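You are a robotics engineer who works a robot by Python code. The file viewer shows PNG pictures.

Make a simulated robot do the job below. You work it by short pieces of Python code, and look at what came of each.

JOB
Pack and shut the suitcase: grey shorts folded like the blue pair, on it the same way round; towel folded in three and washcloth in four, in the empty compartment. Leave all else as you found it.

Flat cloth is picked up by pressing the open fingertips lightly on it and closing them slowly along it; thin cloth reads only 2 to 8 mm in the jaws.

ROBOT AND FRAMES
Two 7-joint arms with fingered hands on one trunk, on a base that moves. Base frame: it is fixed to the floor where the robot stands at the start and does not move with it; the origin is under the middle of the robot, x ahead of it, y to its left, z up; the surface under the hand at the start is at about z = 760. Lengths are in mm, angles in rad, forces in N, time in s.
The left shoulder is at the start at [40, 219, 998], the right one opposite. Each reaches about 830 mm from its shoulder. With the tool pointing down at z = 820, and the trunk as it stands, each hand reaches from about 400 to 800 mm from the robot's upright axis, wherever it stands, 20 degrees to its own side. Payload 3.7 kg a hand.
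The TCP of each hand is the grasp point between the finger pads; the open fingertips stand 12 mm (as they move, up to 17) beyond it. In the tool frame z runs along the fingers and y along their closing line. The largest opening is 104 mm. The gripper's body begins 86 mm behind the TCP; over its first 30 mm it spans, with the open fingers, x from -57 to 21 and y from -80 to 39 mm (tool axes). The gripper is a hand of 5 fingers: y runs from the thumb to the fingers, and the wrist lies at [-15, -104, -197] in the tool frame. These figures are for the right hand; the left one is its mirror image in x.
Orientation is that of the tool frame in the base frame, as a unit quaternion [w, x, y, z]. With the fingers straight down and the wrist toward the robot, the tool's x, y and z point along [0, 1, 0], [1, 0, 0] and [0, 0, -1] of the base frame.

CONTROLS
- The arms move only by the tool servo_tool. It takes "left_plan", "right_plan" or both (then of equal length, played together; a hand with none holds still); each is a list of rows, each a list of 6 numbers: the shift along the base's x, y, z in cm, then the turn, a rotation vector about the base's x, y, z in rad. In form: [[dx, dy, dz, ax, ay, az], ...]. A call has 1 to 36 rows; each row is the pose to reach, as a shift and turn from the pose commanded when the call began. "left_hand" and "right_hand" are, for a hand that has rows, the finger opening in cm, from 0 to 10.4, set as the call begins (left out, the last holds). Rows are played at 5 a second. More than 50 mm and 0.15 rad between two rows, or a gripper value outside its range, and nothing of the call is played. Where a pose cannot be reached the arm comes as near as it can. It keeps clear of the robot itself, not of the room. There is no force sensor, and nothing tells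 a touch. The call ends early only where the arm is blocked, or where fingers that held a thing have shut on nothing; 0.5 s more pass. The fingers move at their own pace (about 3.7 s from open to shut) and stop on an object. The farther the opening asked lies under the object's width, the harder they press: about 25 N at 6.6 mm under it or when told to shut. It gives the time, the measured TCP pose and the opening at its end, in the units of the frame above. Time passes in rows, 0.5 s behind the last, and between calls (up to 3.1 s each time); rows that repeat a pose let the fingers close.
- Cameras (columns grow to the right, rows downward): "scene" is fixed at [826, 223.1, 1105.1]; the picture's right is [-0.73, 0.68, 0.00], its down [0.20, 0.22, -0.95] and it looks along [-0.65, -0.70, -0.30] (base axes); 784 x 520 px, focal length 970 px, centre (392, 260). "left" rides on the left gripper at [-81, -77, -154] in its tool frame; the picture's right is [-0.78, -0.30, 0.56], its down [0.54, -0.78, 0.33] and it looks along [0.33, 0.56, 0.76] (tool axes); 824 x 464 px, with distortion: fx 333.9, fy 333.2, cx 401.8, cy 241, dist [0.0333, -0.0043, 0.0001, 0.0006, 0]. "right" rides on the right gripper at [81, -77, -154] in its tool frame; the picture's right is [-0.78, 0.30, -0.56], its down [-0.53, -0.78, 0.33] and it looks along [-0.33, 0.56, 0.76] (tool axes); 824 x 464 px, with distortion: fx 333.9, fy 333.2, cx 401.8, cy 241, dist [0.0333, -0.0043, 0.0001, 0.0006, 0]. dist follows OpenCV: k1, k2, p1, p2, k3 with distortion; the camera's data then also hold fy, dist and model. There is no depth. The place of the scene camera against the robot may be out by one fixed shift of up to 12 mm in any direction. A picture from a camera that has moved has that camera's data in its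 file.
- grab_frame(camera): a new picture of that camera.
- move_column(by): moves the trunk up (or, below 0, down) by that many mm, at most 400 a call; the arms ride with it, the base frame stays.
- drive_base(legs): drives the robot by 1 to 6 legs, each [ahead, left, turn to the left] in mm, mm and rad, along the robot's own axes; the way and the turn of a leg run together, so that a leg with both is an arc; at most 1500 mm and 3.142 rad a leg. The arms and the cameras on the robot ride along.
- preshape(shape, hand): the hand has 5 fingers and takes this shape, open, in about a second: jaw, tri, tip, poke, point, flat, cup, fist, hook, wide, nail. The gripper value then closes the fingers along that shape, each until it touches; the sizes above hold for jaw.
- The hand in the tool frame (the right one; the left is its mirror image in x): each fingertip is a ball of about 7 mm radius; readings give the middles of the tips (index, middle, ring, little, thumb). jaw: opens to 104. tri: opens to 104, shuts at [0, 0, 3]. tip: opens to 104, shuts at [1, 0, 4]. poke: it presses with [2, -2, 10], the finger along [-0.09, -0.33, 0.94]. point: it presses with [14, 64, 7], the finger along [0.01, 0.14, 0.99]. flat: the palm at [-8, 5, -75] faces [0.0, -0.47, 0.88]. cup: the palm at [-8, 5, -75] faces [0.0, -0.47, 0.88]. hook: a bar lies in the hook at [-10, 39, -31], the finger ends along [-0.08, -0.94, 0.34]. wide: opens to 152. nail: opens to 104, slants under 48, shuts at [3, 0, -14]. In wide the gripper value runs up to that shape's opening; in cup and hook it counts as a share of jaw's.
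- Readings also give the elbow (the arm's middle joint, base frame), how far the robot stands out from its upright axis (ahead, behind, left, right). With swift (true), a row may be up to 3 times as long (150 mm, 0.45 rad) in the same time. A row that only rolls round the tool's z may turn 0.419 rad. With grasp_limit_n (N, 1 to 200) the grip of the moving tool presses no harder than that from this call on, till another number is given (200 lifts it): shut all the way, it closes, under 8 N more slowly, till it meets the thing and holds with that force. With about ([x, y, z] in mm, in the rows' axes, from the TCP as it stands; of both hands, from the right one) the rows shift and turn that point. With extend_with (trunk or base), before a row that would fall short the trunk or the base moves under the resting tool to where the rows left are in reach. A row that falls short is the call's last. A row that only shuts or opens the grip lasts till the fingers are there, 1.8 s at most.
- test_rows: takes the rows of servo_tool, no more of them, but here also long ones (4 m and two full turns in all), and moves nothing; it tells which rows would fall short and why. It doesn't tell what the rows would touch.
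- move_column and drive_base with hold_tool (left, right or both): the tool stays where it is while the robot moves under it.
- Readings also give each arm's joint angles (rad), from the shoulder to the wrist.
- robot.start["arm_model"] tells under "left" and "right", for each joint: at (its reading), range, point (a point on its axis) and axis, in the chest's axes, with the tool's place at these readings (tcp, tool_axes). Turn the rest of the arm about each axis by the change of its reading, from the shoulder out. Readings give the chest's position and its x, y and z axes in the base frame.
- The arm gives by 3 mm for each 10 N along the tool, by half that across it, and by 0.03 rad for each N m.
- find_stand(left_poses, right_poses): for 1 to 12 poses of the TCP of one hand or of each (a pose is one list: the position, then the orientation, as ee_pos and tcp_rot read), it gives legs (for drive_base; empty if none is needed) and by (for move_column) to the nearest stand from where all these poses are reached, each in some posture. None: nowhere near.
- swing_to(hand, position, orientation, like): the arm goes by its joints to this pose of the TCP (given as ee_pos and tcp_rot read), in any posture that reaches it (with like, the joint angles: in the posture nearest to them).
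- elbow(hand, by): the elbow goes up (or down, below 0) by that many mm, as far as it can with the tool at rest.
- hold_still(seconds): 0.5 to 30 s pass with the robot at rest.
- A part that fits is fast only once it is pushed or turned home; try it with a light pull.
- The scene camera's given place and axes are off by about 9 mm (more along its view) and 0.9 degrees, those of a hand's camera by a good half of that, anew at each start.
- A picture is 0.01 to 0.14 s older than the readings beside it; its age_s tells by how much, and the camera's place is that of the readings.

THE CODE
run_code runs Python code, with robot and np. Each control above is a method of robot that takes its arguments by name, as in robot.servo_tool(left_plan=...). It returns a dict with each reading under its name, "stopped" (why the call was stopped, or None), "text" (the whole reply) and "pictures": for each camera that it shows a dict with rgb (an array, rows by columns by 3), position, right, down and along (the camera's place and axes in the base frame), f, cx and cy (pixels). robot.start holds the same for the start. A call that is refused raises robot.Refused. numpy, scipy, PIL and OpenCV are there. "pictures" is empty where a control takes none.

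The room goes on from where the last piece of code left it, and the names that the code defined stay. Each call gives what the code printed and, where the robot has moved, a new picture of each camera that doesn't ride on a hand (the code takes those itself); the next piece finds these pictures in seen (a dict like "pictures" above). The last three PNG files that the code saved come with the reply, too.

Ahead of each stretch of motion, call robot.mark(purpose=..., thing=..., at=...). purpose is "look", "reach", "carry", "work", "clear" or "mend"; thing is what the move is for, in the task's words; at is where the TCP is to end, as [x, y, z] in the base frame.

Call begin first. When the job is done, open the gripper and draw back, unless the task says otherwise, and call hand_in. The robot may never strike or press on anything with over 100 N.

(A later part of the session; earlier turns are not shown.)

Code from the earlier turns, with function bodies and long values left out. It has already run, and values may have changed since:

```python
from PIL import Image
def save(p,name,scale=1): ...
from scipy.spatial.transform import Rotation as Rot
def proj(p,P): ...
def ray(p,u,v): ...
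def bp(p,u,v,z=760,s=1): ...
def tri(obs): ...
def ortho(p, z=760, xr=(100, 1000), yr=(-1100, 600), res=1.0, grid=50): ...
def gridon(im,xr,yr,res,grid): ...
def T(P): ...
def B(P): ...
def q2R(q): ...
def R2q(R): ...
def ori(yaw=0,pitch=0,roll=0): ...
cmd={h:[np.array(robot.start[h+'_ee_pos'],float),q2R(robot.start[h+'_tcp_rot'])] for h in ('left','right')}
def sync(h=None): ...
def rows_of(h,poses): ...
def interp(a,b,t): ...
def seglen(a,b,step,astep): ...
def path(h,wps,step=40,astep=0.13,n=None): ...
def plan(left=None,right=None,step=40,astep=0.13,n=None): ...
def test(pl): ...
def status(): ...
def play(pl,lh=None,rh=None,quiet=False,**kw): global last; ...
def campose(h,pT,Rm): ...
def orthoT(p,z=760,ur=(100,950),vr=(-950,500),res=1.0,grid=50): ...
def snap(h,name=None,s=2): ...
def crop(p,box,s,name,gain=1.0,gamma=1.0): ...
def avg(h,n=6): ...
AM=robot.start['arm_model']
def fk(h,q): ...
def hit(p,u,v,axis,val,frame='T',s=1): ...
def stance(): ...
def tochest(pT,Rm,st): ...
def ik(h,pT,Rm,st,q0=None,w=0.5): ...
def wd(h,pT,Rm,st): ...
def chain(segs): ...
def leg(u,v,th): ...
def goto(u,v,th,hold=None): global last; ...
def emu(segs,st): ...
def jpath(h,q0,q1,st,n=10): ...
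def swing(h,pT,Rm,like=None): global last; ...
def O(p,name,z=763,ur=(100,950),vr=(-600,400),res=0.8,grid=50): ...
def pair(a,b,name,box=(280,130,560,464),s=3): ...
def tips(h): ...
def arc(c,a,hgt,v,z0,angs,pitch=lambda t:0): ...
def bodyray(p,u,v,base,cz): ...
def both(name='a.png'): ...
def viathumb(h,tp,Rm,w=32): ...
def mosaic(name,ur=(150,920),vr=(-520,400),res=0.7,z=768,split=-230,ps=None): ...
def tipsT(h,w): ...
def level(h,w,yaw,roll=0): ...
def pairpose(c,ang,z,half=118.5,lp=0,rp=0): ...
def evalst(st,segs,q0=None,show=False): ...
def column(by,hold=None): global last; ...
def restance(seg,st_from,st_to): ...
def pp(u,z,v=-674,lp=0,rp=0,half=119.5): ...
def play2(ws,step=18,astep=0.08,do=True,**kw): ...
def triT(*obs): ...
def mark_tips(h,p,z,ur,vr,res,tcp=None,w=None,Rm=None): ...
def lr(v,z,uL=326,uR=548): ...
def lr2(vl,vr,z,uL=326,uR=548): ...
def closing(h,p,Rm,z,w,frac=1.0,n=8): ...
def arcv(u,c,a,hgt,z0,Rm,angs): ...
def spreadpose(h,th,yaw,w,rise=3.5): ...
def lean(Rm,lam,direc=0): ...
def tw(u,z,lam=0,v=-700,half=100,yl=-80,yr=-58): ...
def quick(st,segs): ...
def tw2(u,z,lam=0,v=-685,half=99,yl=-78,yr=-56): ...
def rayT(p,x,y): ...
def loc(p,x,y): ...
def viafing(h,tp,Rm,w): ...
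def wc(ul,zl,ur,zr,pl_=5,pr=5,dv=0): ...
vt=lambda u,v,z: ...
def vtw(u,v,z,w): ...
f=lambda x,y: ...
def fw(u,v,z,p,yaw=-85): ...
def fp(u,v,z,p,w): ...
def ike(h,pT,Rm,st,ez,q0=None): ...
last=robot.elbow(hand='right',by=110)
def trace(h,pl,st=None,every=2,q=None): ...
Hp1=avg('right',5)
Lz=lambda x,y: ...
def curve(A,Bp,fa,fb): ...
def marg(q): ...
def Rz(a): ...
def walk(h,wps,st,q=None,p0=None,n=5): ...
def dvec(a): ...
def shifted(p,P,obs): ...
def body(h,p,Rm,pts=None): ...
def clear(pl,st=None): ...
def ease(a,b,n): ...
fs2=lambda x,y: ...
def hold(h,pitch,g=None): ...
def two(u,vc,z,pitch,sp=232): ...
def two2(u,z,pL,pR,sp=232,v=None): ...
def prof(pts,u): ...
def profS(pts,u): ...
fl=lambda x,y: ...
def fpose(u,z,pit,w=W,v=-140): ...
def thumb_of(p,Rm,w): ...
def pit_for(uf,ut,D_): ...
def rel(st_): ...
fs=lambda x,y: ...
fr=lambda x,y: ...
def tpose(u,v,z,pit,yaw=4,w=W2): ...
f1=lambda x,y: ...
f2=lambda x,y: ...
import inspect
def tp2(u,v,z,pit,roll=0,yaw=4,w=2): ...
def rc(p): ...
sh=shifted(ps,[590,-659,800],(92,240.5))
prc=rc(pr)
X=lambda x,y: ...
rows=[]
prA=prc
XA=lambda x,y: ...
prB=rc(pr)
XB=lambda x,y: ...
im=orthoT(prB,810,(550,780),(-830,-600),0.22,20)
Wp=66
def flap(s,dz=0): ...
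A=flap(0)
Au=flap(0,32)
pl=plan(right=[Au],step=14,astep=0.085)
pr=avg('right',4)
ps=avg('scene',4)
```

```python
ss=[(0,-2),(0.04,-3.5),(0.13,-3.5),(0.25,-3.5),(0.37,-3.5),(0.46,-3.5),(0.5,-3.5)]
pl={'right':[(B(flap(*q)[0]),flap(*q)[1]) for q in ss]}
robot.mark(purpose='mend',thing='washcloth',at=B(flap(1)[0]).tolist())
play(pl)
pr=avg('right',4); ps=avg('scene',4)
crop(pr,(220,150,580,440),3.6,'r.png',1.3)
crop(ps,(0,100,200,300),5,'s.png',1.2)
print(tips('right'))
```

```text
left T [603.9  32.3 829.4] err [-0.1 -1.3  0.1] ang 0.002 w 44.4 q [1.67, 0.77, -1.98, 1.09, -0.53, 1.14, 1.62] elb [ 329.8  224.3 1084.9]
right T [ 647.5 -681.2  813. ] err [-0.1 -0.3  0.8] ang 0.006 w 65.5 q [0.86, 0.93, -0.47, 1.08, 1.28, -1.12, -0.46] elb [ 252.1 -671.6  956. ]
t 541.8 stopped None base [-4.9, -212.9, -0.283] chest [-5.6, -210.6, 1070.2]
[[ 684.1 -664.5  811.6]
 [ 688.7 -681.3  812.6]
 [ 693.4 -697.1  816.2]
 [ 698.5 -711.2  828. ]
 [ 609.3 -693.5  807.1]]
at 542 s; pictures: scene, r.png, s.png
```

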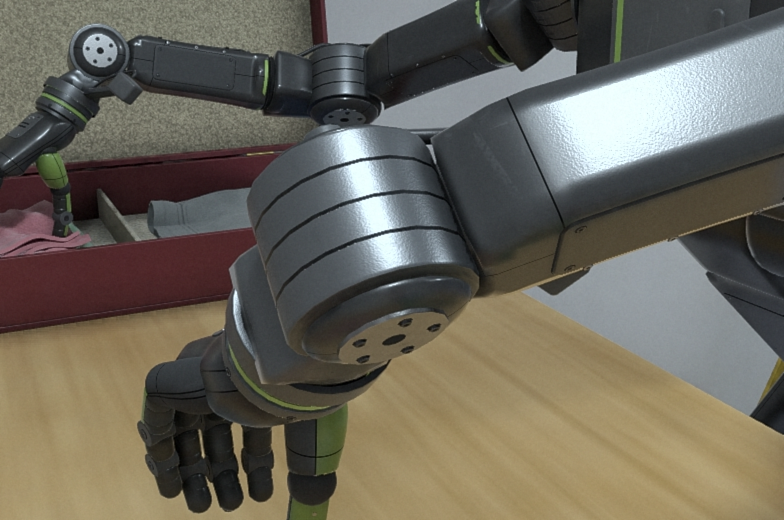

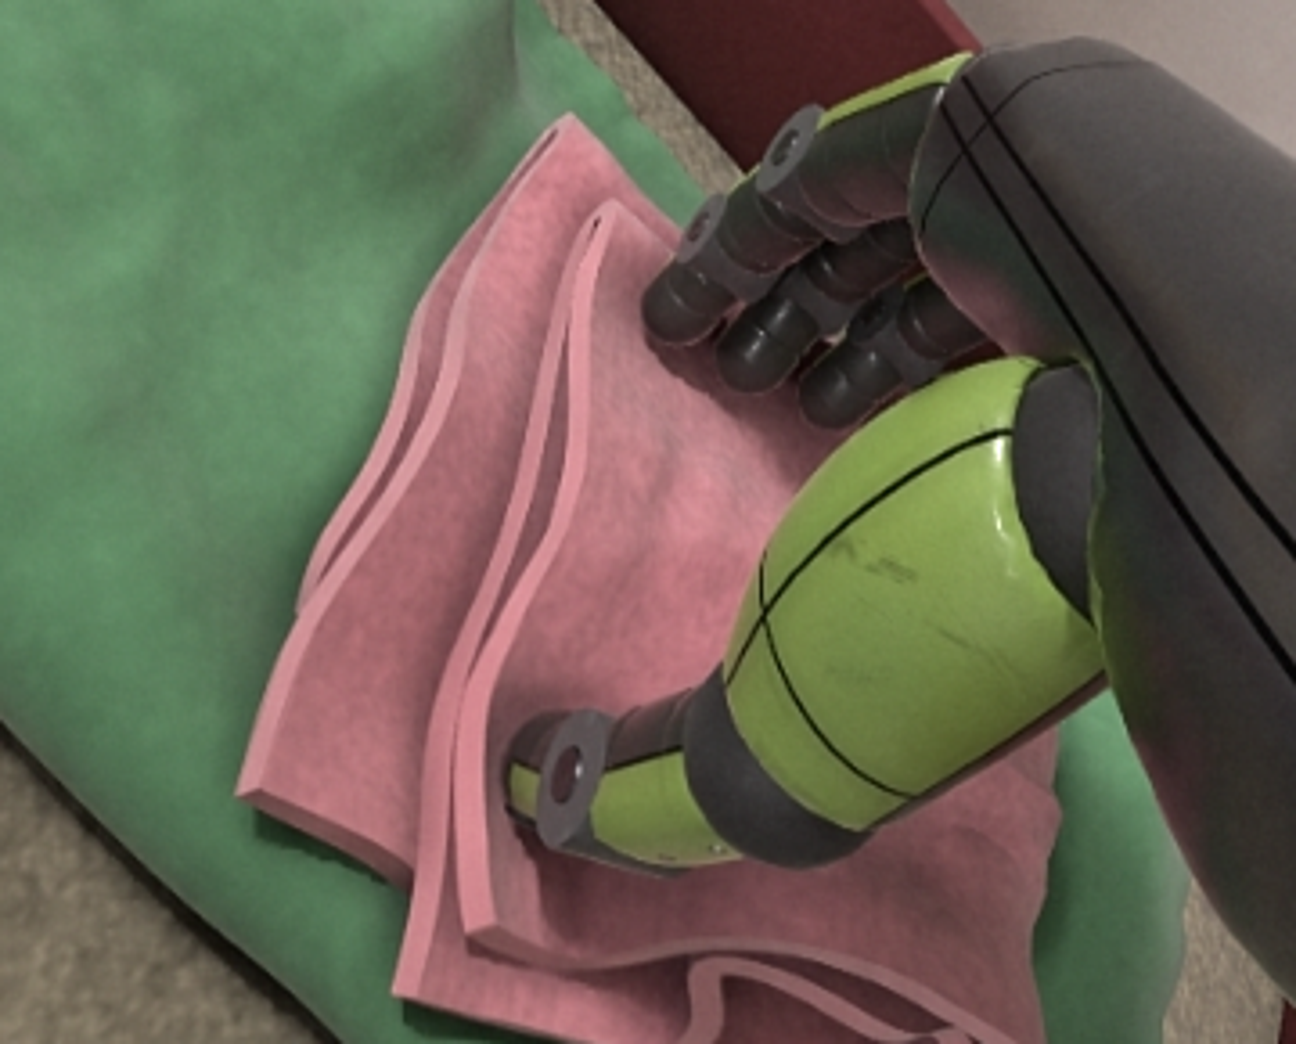

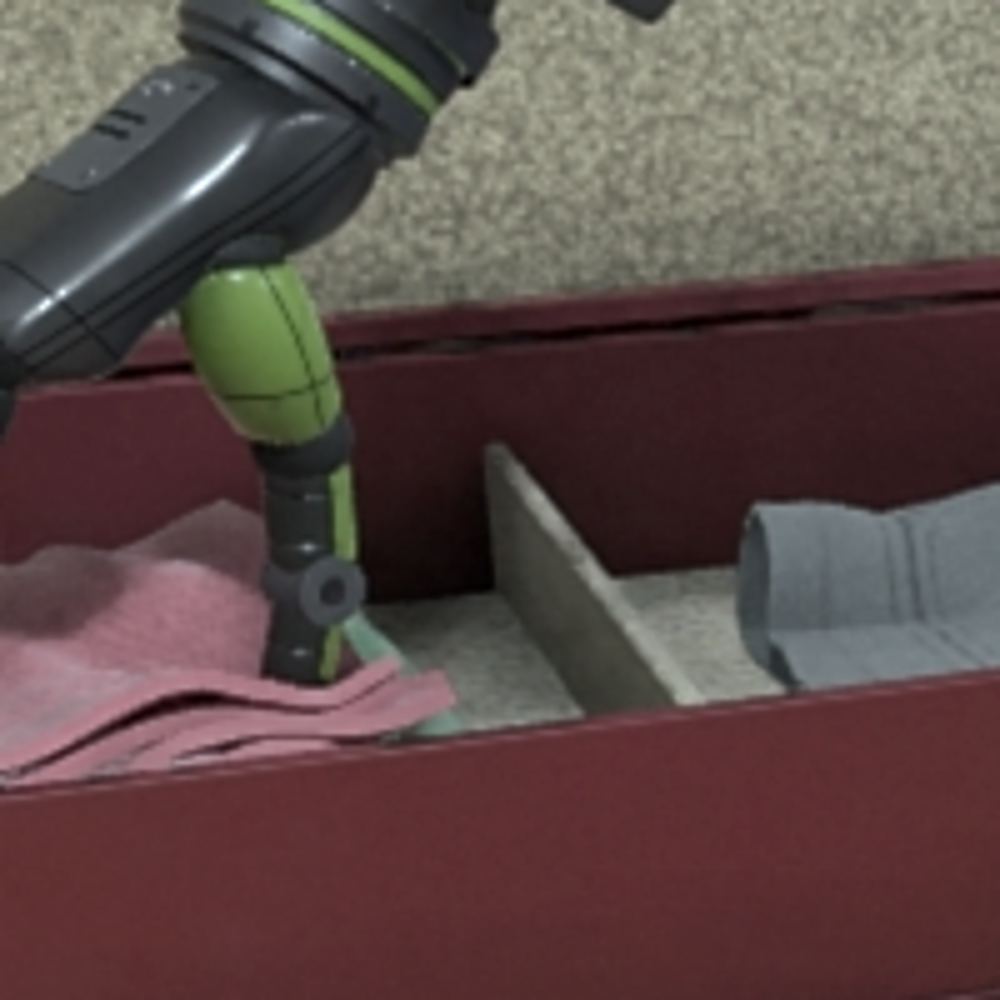

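```python
prc=rc(pr);X=lambda x,y:(220+x/3.6,150+y/3.6)
for n,q,z in (('L3n',(255,792),799),('L2n',(415,988),801),('L1n',(495,926),808),('L4n',(305,610),796),('botfar',(570,114),799),('topfar',(615,200),805)):
    print(n,hit(prc,*X(*q),2,z))
Image.fromarray(orthoT(prc,803,(560,760),(-800,-600),0.2,20)).save('o.png')
```

```text
L3n [ 583.9 -663.   799. ]
L2n [ 579.2 -694.1  801. ]
L1n [ 588.7 -696.1  808. ]
L4n [ 606.1 -652.7  796. ]
botfar [ 711.3 -626.   799. ]
topfar [ 698.  -643.4  805. ]
at 542 s; pictures: o.png
```

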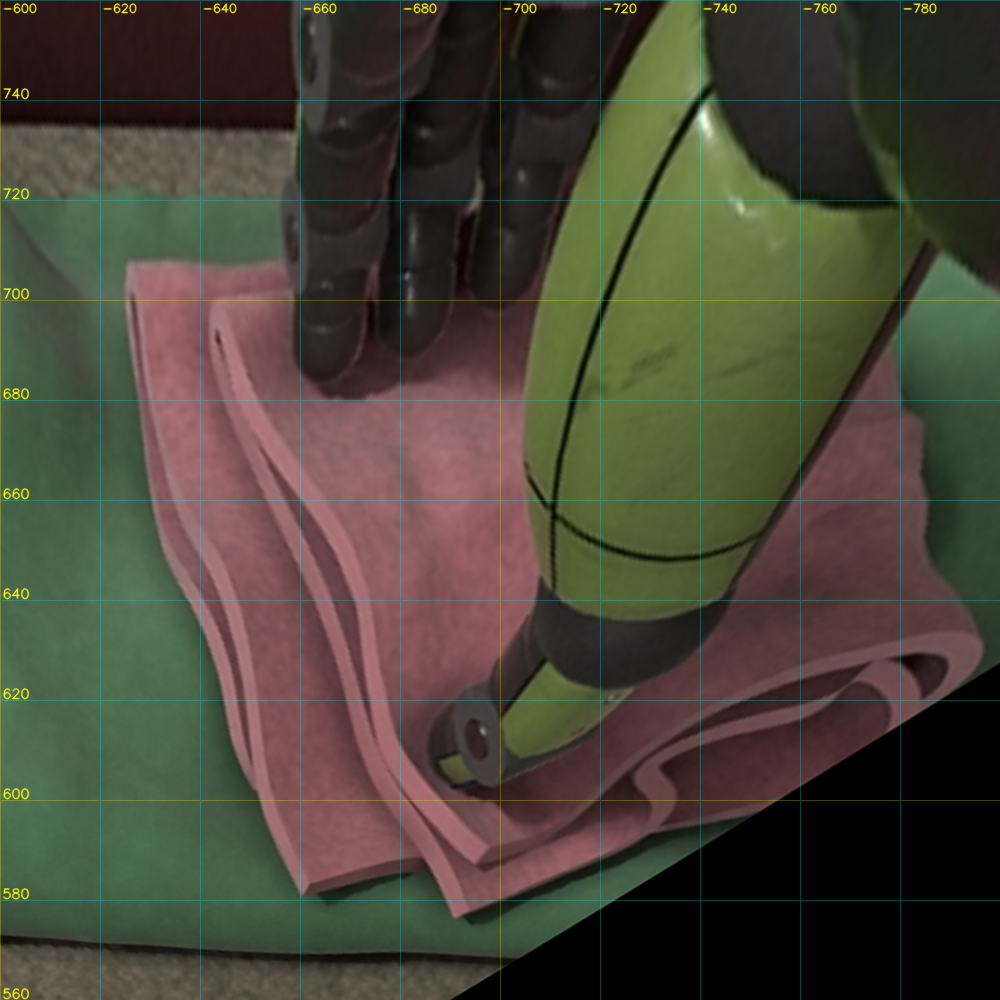

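```python
a=tp2(613.5,-668,806,4.5,0,7.5,Wp)
robot.mark(purpose='mend',thing='washcloth',at=B(a[0]).tolist())
play({'right':ease(tuple(cmd['right']),(B(a[0]),a[1]),8)})
pr=avg('right',4); ps=avg('scene',4)
crop(pr,(220,150,620,464),3.3,'r.png',1.3)
crop(ps,(0,100,200,300),5,'s.png',1.2)
print(tips('right'));prc=rc(pr)
Image.fromarray(orthoT(prc,803,(560,760),(-800,-600),0.2,20)).save('o.png')
```

```text
left T [604.   32.5 829.3] err [ 0.  -1.1  0. ] ang 0.003 w 44.4 q [1.67, 0.77, -1.98, 1.09, -0.53, 1.14, 1.62] elb [ 329.8  224.3 1084.9]
right T [ 653.5 -663.3  812.7] err [ 0.2 -0.5  0.5] ang 0.002 w 69.0 q [0.82, 0.94, -0.49, 1.21, 1.13, -1.07, -0.17] elb [ 247.  -671.9  950. ]
t 544.1 stopped None base [-4.9, -212.9, -0.283] chest [-5.5, -210.6, 1070.2]
[[ 692.2 -652.3  811.5]
 [ 694.2 -669.6  812.5]
 [ 696.5 -685.9  816.1]
 [ 699.3 -700.7  827.8]
 [ 612.7 -668.5  806.1]]
at 545 s; pictures: scene, r.png, s.png, o.png
```

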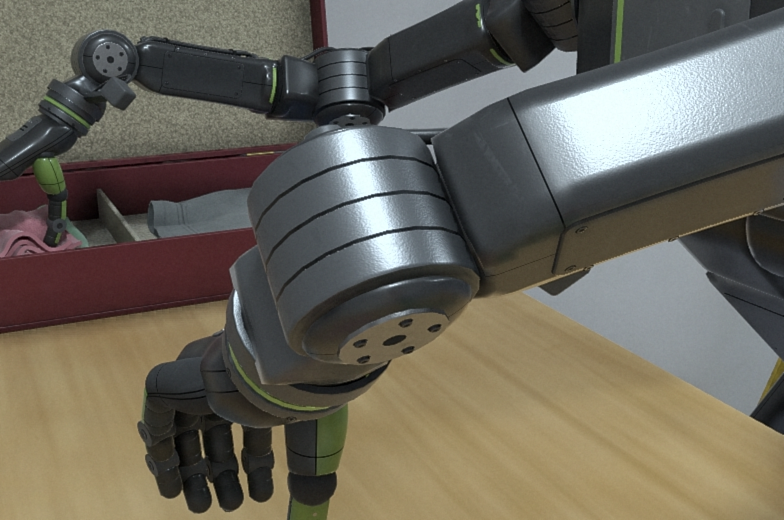

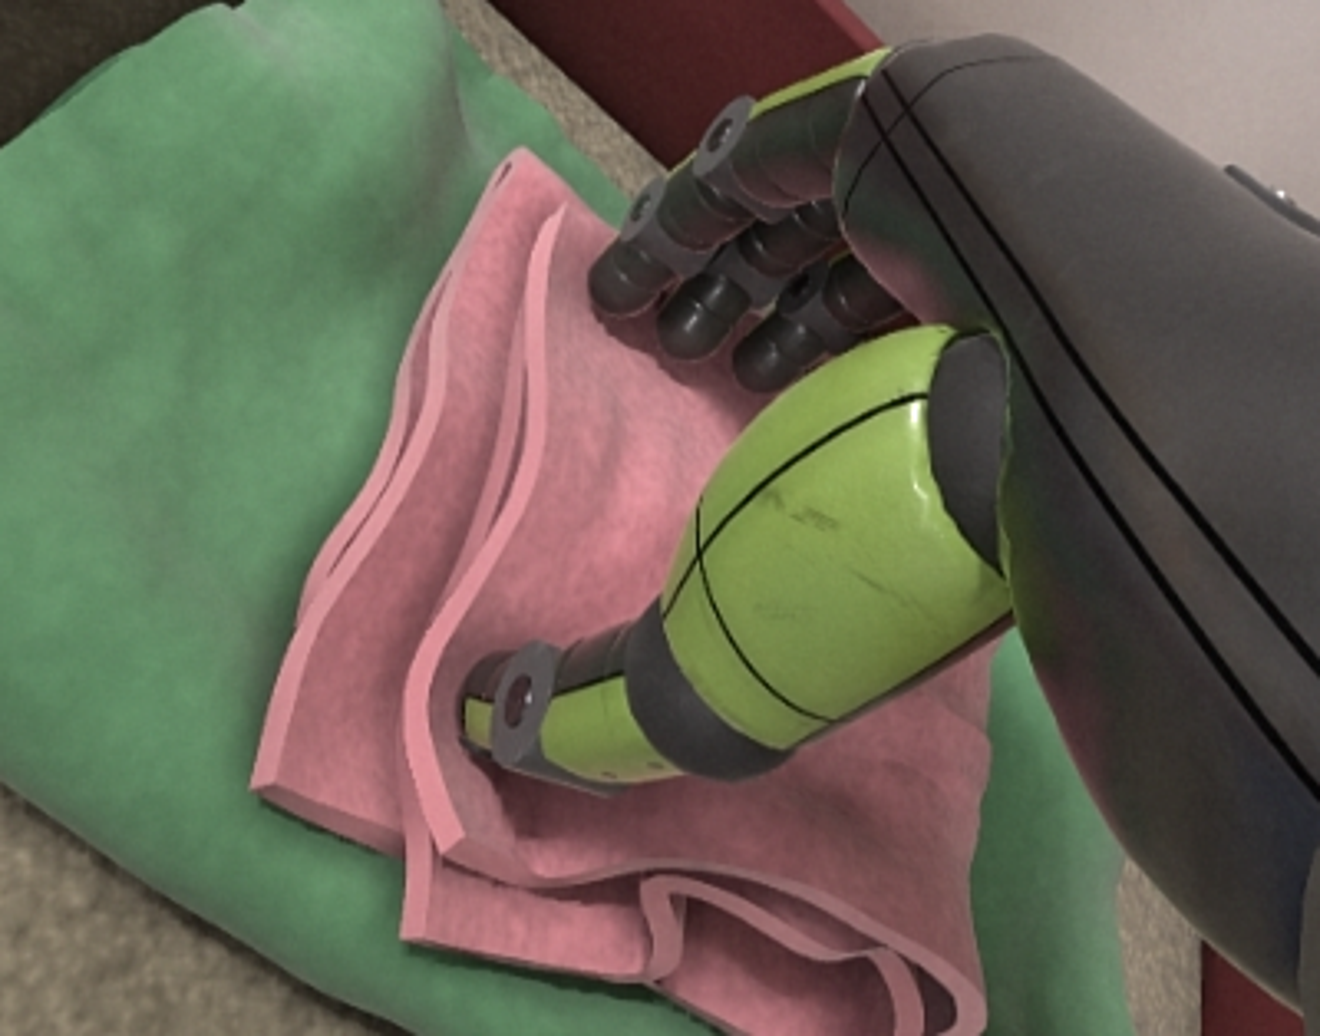

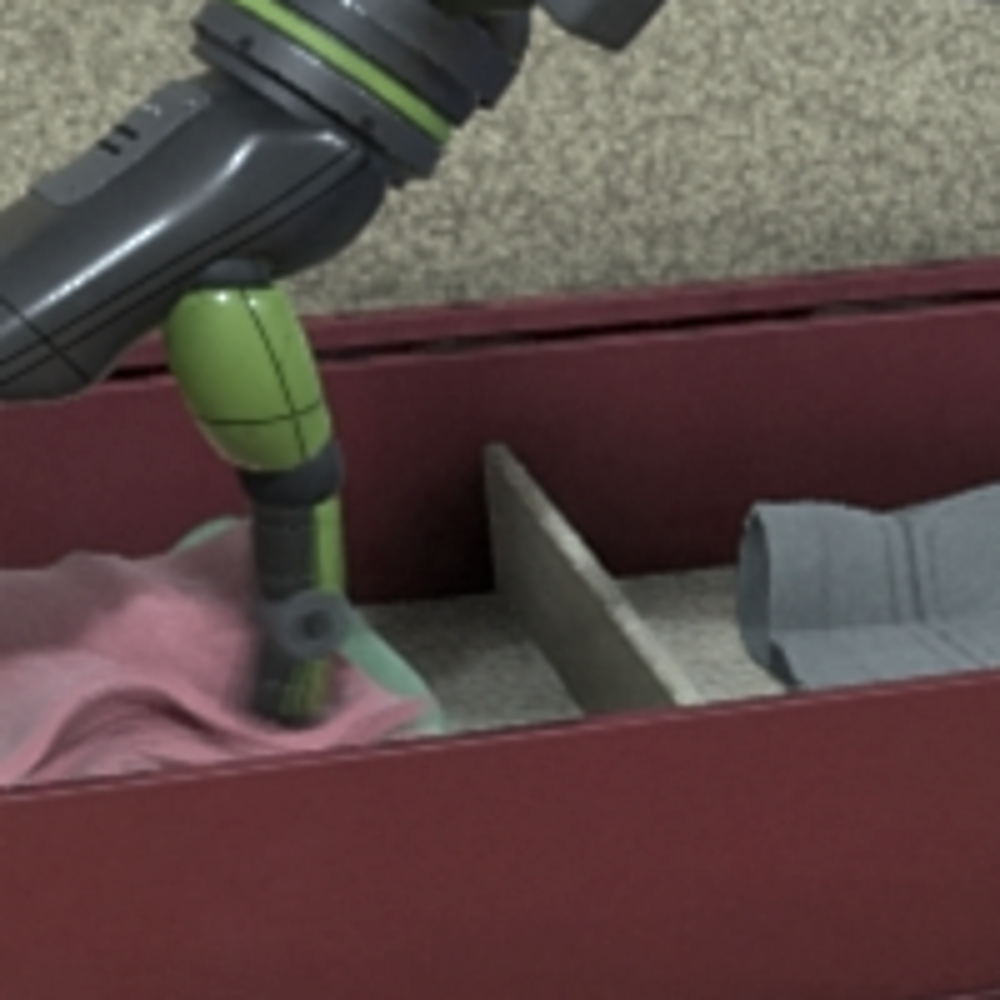

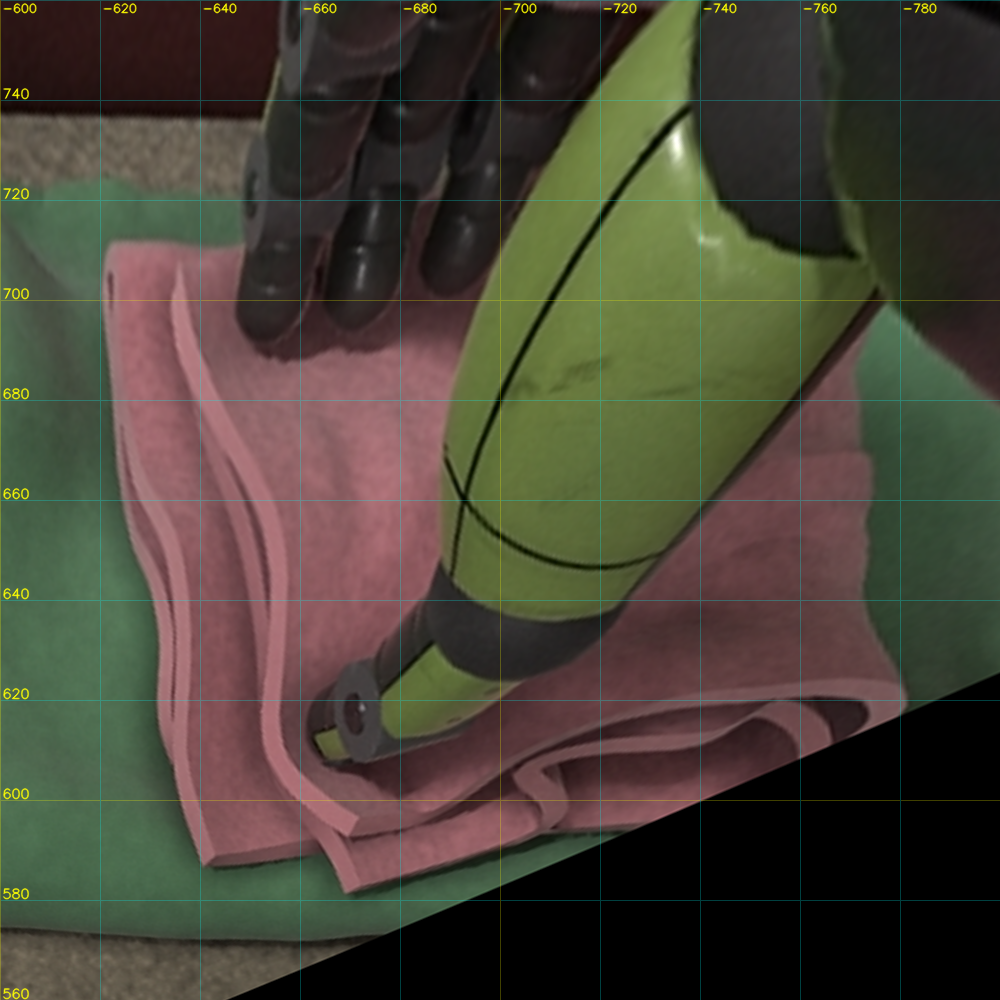

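```python
a1=tp2(613,-669,822,4.5,0,7.5,Wp);a2=tp2(606,-690,860,8,0,3,Wp);a=(np.array([635,-745,905.]),ori(-5,10))
robot.mark(purpose='clear',thing='washcloth',at=B(a[0]).tolist())
pl=plan(right=[a1],step=6);n=len(pl['right'])
old=list(cmd['right']);cmd['right']=list(pl['right'][-1]);p2=plan(right=[a2,a],step=20);cmd['right']=old
pl['right']+=p2['right']
play(pl)
pr=avg('right',4); ps=avg('scene',4)
crop(pr,(60,100,620,464),2.4,'r.png',1.3)
crop(ps,(0,100,200,300),5,'s.png',1.2)
prc=rc(pr)
Image.fromarray(orthoT(prc,803,(520,800),(-900,-500),0.3,20)).save('o.png')
```

```text
left T [604.   32.3 829.3] err [ 0.1 -1.3  0. ] ang 0.003 w 44.4 q [1.67, 0.77, -1.98, 1.09, -0.53, 1.14, 1.62] elb [ 329.8  224.3 1084.9]
right T [ 634.9 -745.1  905.1] err [-0.1 -0.1  0.1] ang 0.005 w 63.2 q [0.89, 1.09, -0.43, 1.24, 1.12, -1.11, -0.03] elb [ 221.9 -699.9  987.9]
t 547.1 stopped None base [-4.9, -212.9, -0.283] chest [-5.5, -210.7, 1069.9]
at 547 s; pictures: scene, r.png, s.png, o.png
```

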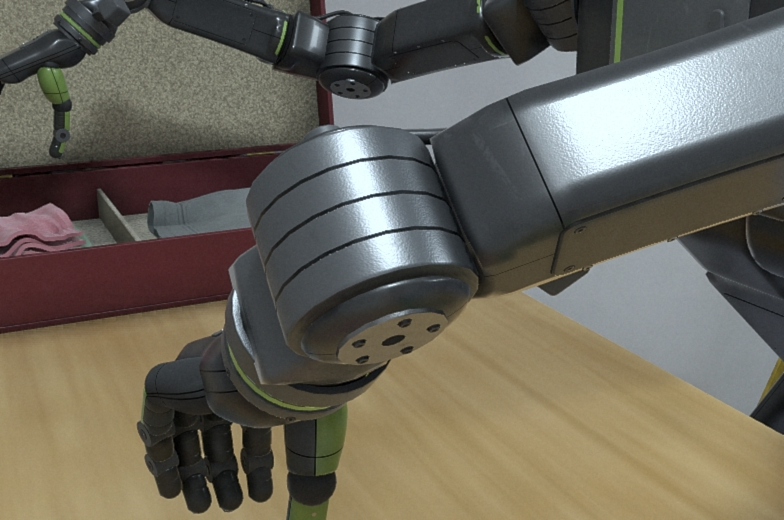

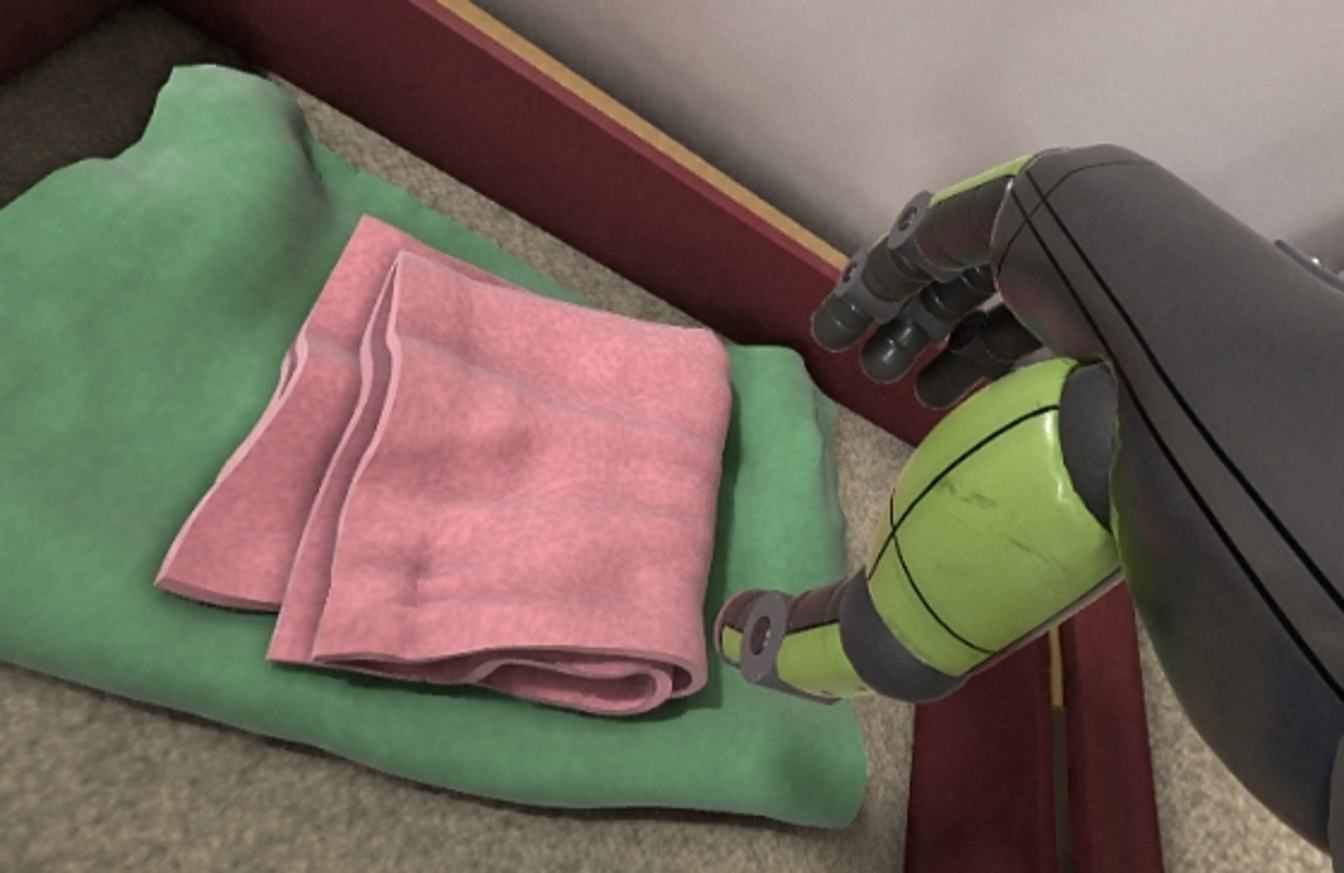

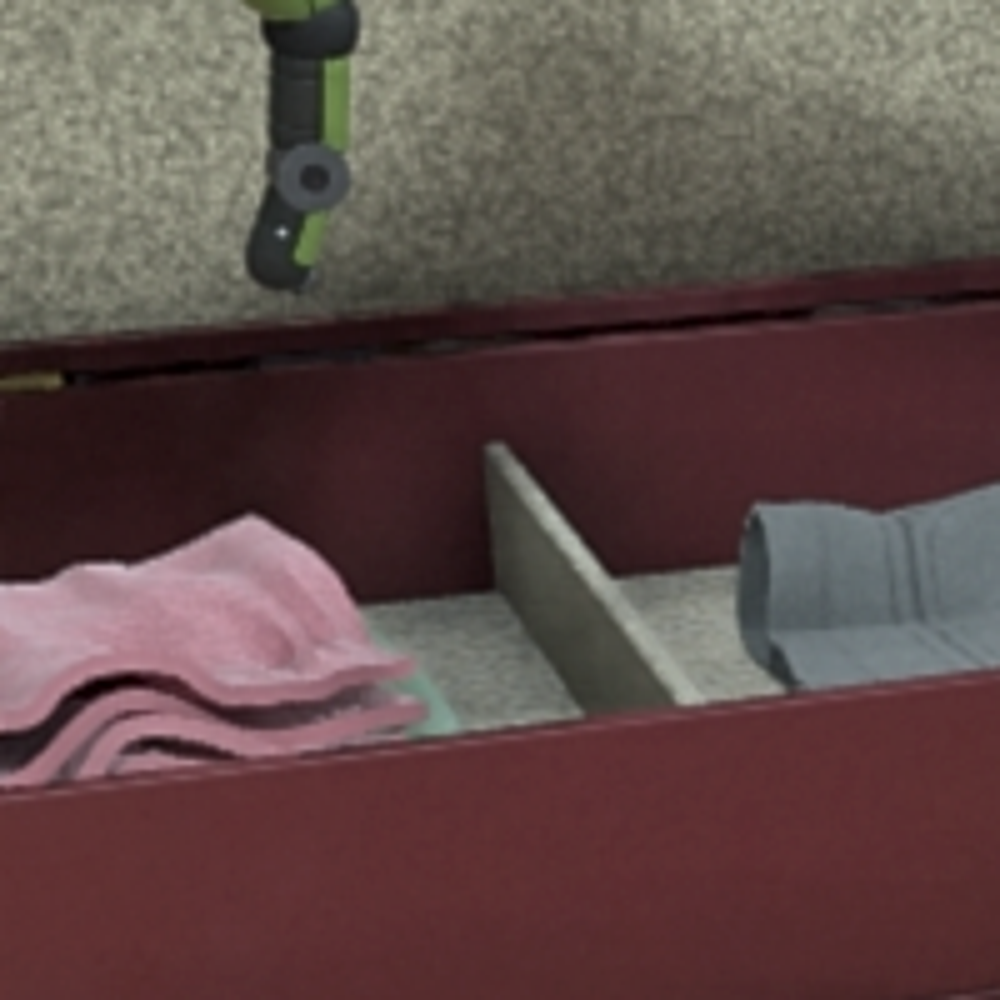

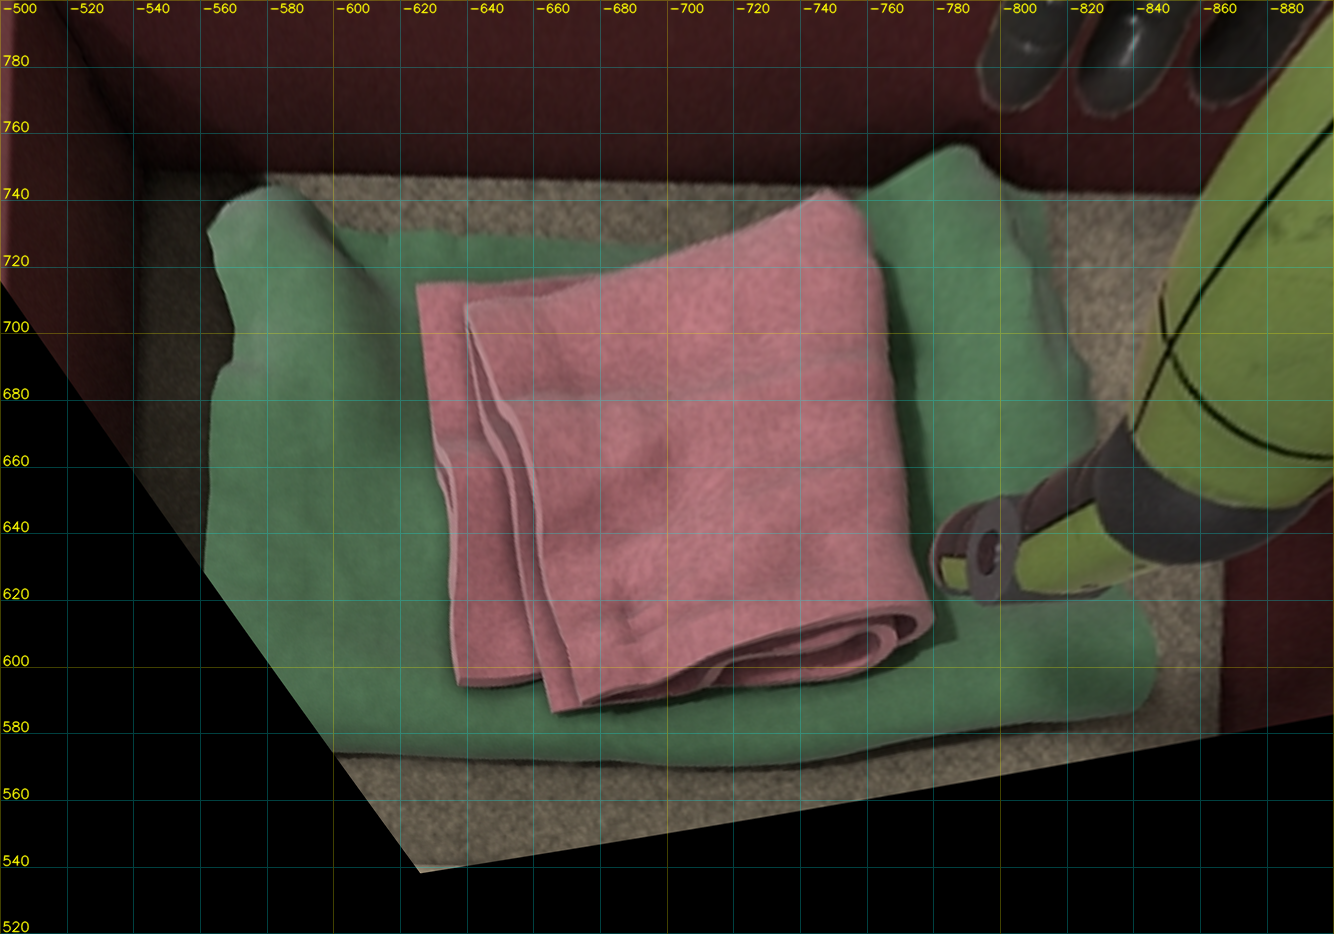

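```python
print(T(Hp1['position']))
crop(Hp1,(0,0,824,464),1.7,'h.png',1.2)
crop(Hp1,(620,100,800,240),7,'h2.png',1.2)
for q in ((1135,247),(1265,345)):
    print([hit(Hp1,q[0],q[1],1,v,s=1.7).round().tolist() for v in (-940,-960,-980,-1000)])
pl_=avg('left',4);crop(pl_,(0,0,824,464),1.7,'l.png',1.2)
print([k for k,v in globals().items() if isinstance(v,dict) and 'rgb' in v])
```

```text
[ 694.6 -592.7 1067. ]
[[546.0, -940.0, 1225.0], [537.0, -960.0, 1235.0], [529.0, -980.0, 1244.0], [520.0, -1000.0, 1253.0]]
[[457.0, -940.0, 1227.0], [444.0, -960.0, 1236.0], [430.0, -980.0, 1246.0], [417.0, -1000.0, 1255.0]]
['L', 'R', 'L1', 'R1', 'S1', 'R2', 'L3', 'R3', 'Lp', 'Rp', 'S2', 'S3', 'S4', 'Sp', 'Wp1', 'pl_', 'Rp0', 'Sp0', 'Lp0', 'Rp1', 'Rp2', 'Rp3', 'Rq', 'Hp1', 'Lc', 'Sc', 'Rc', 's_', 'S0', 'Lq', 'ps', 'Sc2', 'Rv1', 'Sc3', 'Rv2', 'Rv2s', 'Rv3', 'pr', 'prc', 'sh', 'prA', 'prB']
at 547 s; pictures: h.png, h2.png, l.png
```

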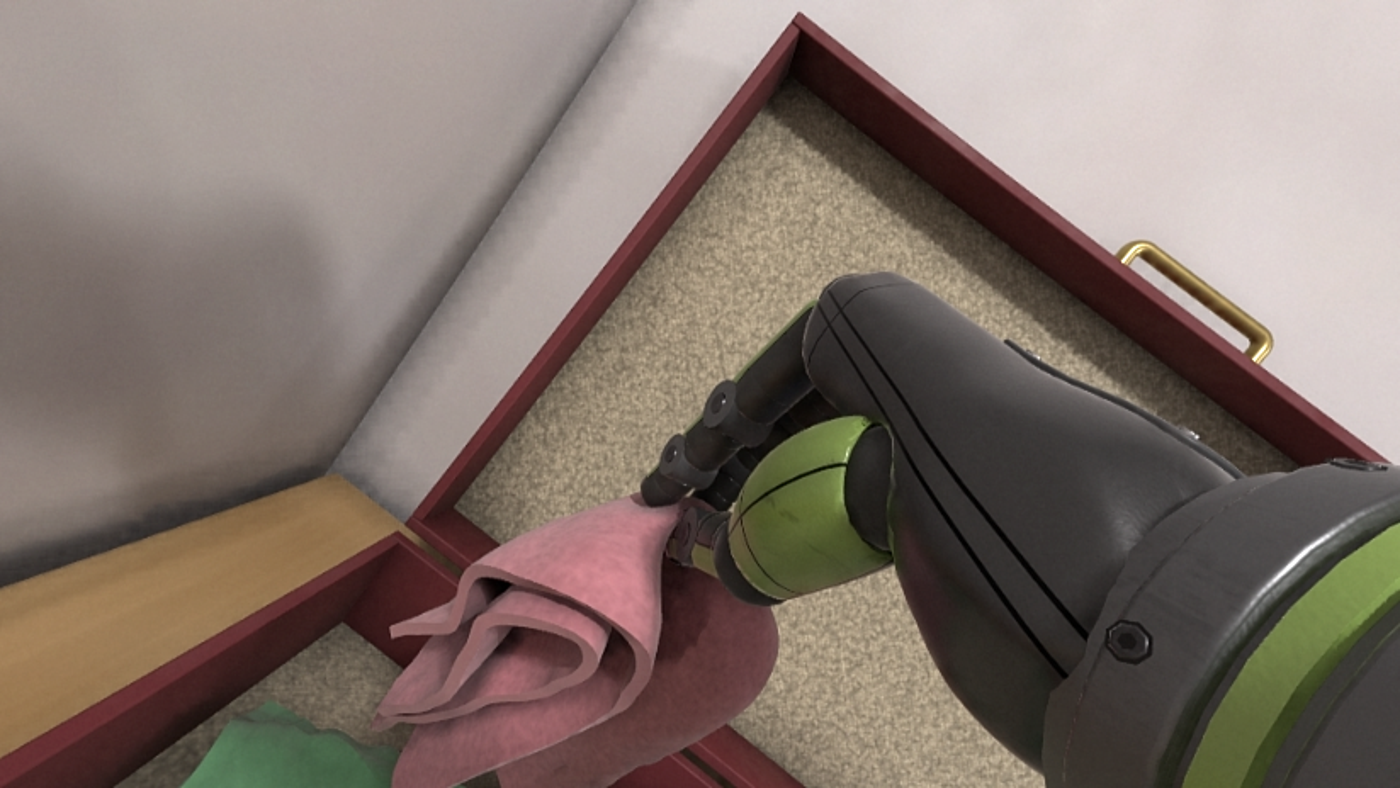

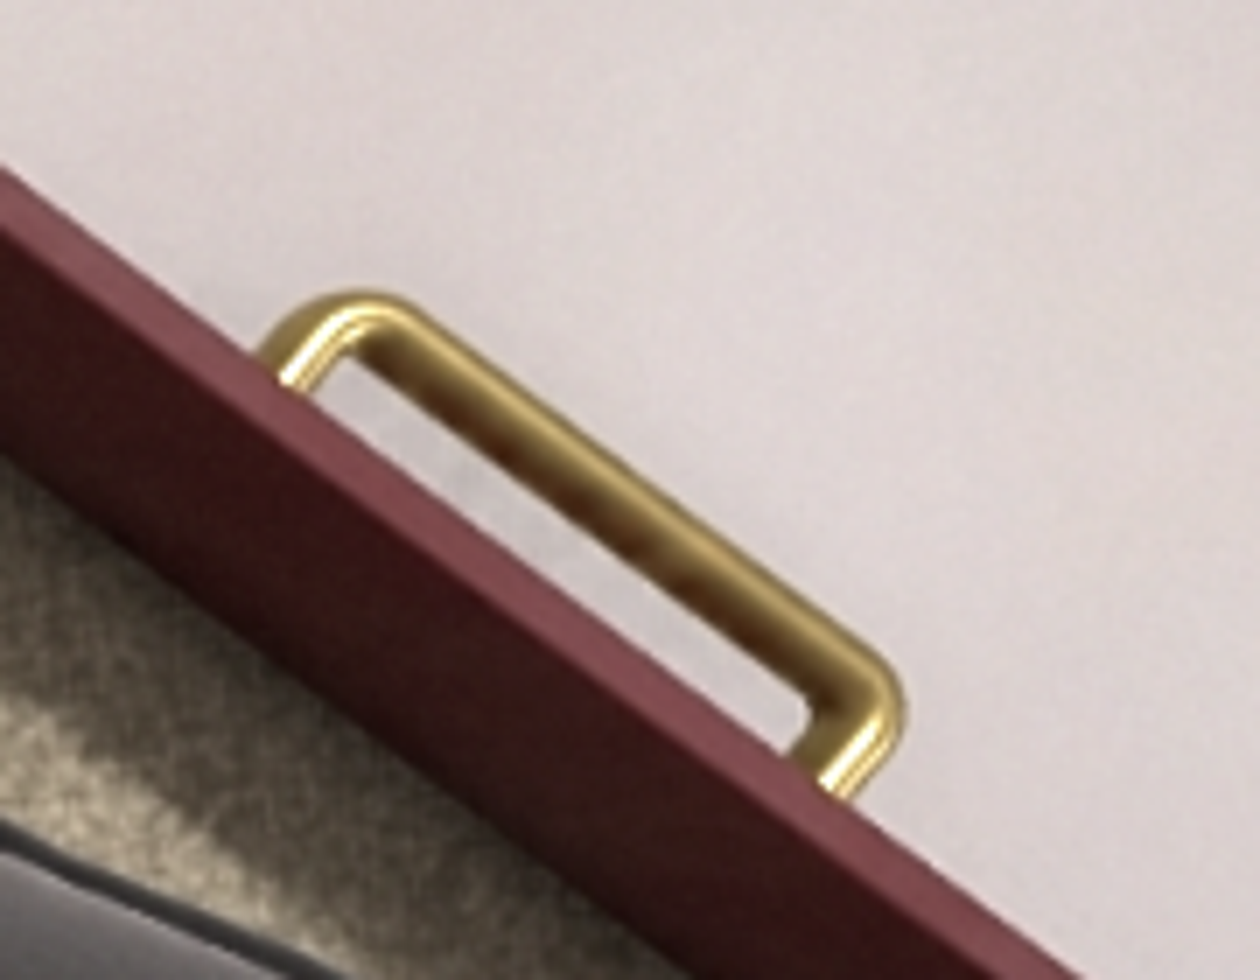

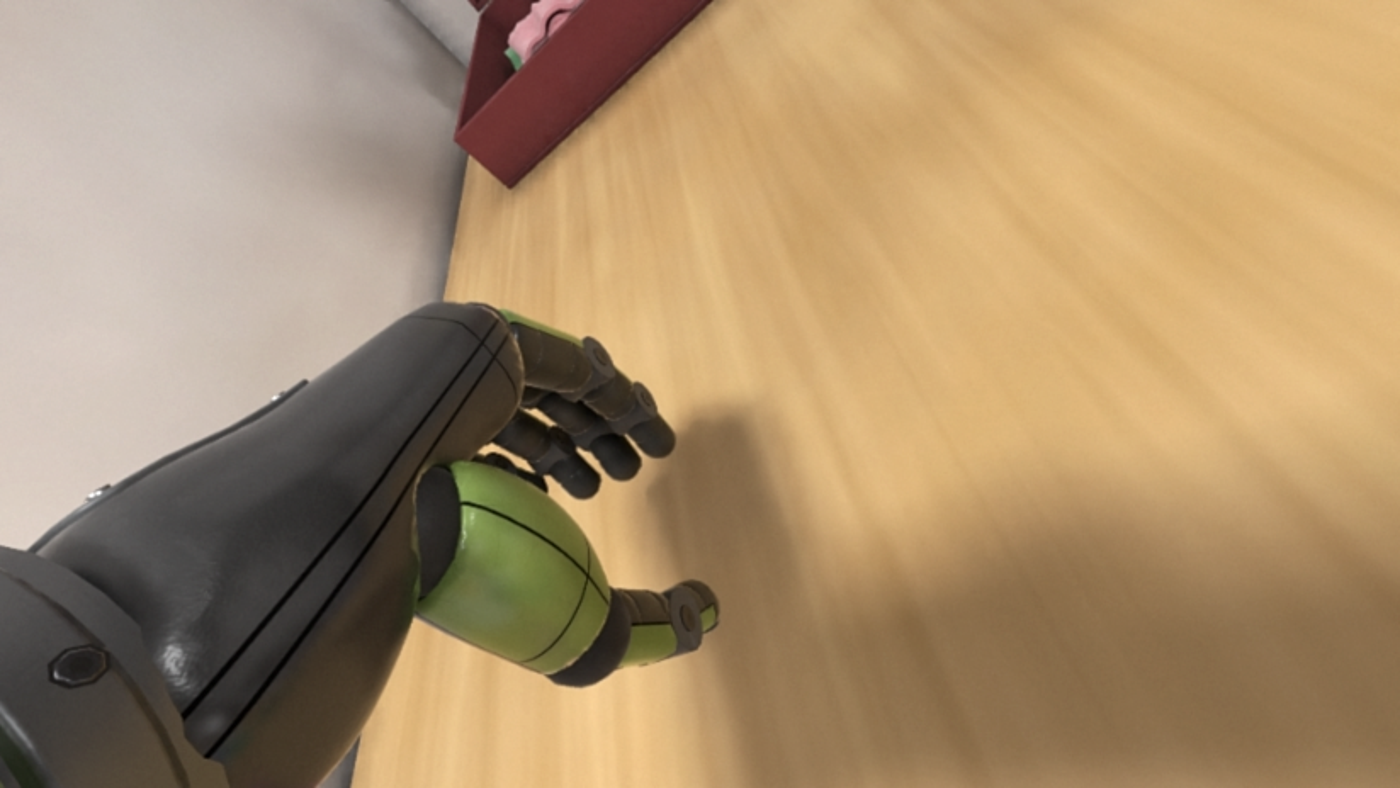

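```python
print(stance());print({k:v for k,v in last.items() if k not in('pictures','text')}.keys())
print(last['text'])
```

```text
(np.float64(54.33247183270402), np.float64(-205.90872372133344), np.float64(-0.11470560220229545), 1069.9)
dict_keys(['stopped', 't', 'left_ee_pos', 'left_tcp_rot', 'left_width', 'left_shape', 'left_fingertips', 'left_joint angles', 'left_elbow', 'right_ee_pos', 'right_tcp_rot', 'right_width', 'right_shape', 'right_fingertips', 'right_joint angles', 'right_elbow', "right joints allow a turn about the tool's z of", 'trunk travel left (down, up)', 'robot x, y, heading', 'stands out', 'chest position', 'chest axes'])
t: 547.1
left_ee_pos: [589.3, -136.5, 829.3]
left_tcp_rot: [0.068, 0.992, -0.105, -0.008]
left_width: 44.4
left_shape: jaw
left_fingertips: [[-5.8, 29.1, 4.3], [10.4, 29.9, 3.1], [28.0, 30.0, -0.4], [42.7, 31.7, -11.6], [0.0, -29.7, 3.0]]
left_joint angles: [1.665, 0.768, -1.976, 1.094, -0.529, 1.138, 1.621]
left_elbow: [379.1, 124.0, 1084.9]
right_ee_pos: [403.4, -892.0, 905.1]
right_tcp_rot: [0.07, 0.821, 0.565, 0.049]
right_width: 63.2
right_shape: jaw
right_fingertips: [[5.8, 39.6, 4.3], [-11.6, 39.4, 3.3], [-28.1, 39.8, -0.3], [-43.2, 43.5, -12.1], [0.2, -41.1, 2.9]]
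right_joint angles: [0.89, 1.094, -0.431, 1.243, 1.121, -1.115, -0.026]
right_elbow: [19.1, -734.0, 987.9]
right joints allow a turn about the tool's z of: [2.094, -0.873]
trunk travel left (down, up): [-307.0, 164.0]
robot x, y, heading: [-4.9, -212.9, -0.283]
stands out: [650.0, 400.0, 500.0, 600.0]
chest position: [-5.5, -210.7, 1069.9]
chest axes: [[0.9614, -0.2751, -0.0022], [0.2751, 0.9614, 0.0008], [0.0019, -0.0014, 1.0]]
at 547 s; pictures: none, as the robot has not moved
```

```python
HV,HZ,HR,HN,HU=-897.,838.,420.,22.,480.
def hpos(th,u=None):
    t=np.radians(th);return np.array([HU if u is None else u,HV+HR*np.cos(t)-HN*np.sin(t),HZ+HR*np.sin(t)+HN*np.cos(t)])
def hori(phi,al):
    "phi: pitch about the bar (0 = fingers down, 90 = pointing at -v); al: lean of the fingers toward +u"
    return ori(-90,phi)@Rot.from_euler('y',al,degrees=True).as_matrix()
print(T(hori(0,30)[:,2]),T(hori(0,30)[:,0]),T(hori(0,30)[:,1]))
def lidd(P,th):
    t=np.radians(th);d=np.array(P)[...,1:]-[HV,HZ]
    r=d@[np.cos(t),np.sin(t)];n=d@[-np.sin(t),np.cos(t)];u=np.array(P)[...,0]
    e=lambda x,a,b:np.maximum(0,np.maximum(a-x,x-b))
    return np.sqrt(e(r,0,400)**2+e(n,0,48)**2+e(u,178,792)**2)
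def sim(st,al,p0,p1,show=False,q=None,pw=1):
    if q is None:
        q=np.array(last['right_joint angles']);a=(cmd['right'][0]+[0,0,st[3]-1070],cmd['right'][1]);b=(B(hpos(99)+[-20,110,60]),hori(p0,al))
        for s in np.linspace(0,1,7)[1:]:
            pp,RR=interp(a,b,s);q,e,pts=ik('right',T(pp),RR,st,q)
    mm=9;em=0;cl=1e9
    for th in np.linspace(99,0,12):
        Rm=hori(p0+(p1-p0)*(1-th/99)**pw,al);q,e,pts=ik('right',hpos(th),Rm,st,q)
        W=hpos(th)+T(Rm@np.array([-15,-104,-197.]))
        seg=np.array([W+(pts[3]-W)*f for f in np.linspace(0,1,6)]+[pts[3]+(pts[1]-pts[3])*f for f in (0.3,0.6)])
        c=lidd(seg,th).min()-55;rg=np.array(AM['right']['range']);m=np.minimum(q-rg[:,0],rg[:,1]-q).min()
        mm=min(mm,m);em=max(em,e);cl=min(cl,c)
        if show: print(round(th),q.round(2).tolist(),'e',round(e,1),'elb',pts[3].round(),'W',W.round(),'cl',round(c))
    return round(mm,2),round(em,1),round(cl)
import time;t0=time.time()
for cz in (1070,1150,1220):
    for al in (15,30,45):
        print(cz,al,[(p,sim((54,-206,0,cz),al,*p)) for p in ((20,45),(35,50),(30,65))])
print(time.time()-t0)
```

```text
[ 0.5  0.  -0.9] [0.9 0.  0.5] [ 0. -1.  0.]
1070 15 [((20, 45), (np.float64(0.01), np.float64(30.7), 1)), ((35, 50), (np.float64(0.01), np.float64(0.0), 15)), ((30, 65), (np.float64(0.01), np.float64(0.0), -2))]
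1070 30 [((20, 45), (np.float64(0.01), np.float64(62.2), -41)), ((35, 50), (np.float64(0.01), np.float64(64.5), -37)), ((30, 65), (np.float64(0.01), np.float64(84.6), -35))]
1070 45 [((20, 45), (np.float64(0.01), np.float64(82.9), -55)), ((35, 50), (np.float64(0.01), np.float64(91.6), 5)), ((30, 65), (np.float64(0.01), np.float64(115.8), -10))]
1150 15 [((20, 45), (np.float64(0.01), np.float64(38.6), -1)), ((35, 50), (np.float64(0.01), np.float64(0.0), 11)), ((30, 65), (np.float64(0.01), np.float64(0.0), 0))]
1150 30 [((20, 45), (np.float64(0.01), np.float64(70.2), -41)), ((35, 50), (np.float64(0.01), np.float64(72.5), -42)), ((30, 65), (np.float64(0.01), np.float64(93.0), -43))]
1150 45 [((20, 45), (np.float64(0.01), np.float64(125.4), 34)), ((35, 50), (np.float64(0.01), np.float64(0.0), -55)), ((30, 65), (np.float64(0.01), np.float64(0.0), -55))]
1220 15 [((20, 45), (np.float64(0.01), np.float64(37.7), -4)), ((35, 50), (np.float64(0.01), np.float64(40.0), -8)), ((30, 65), (np.float64(0.01), np.float64(72.5), -9))]
1220 30 [((20, 45), (np.float64(0.01), np.float64(67.6), -38)), ((35, 50), (np.float64(0.01), np.float64(71.5), -40)), ((30, 65), (np.float64(0.01), np.float64(191.1), 57))]
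1220 45 [((20, 45), (np.float64(0.01), np.float64(0.0), -55)), ((35, 50), (np.float64(0.06), np.float64(0.0), -39)), ((30, 65), (np.float64(0.07), np.float64(0.0), -44))]
14.31118392944336
at 547 s; pictures: none, as the robot has not moved
```

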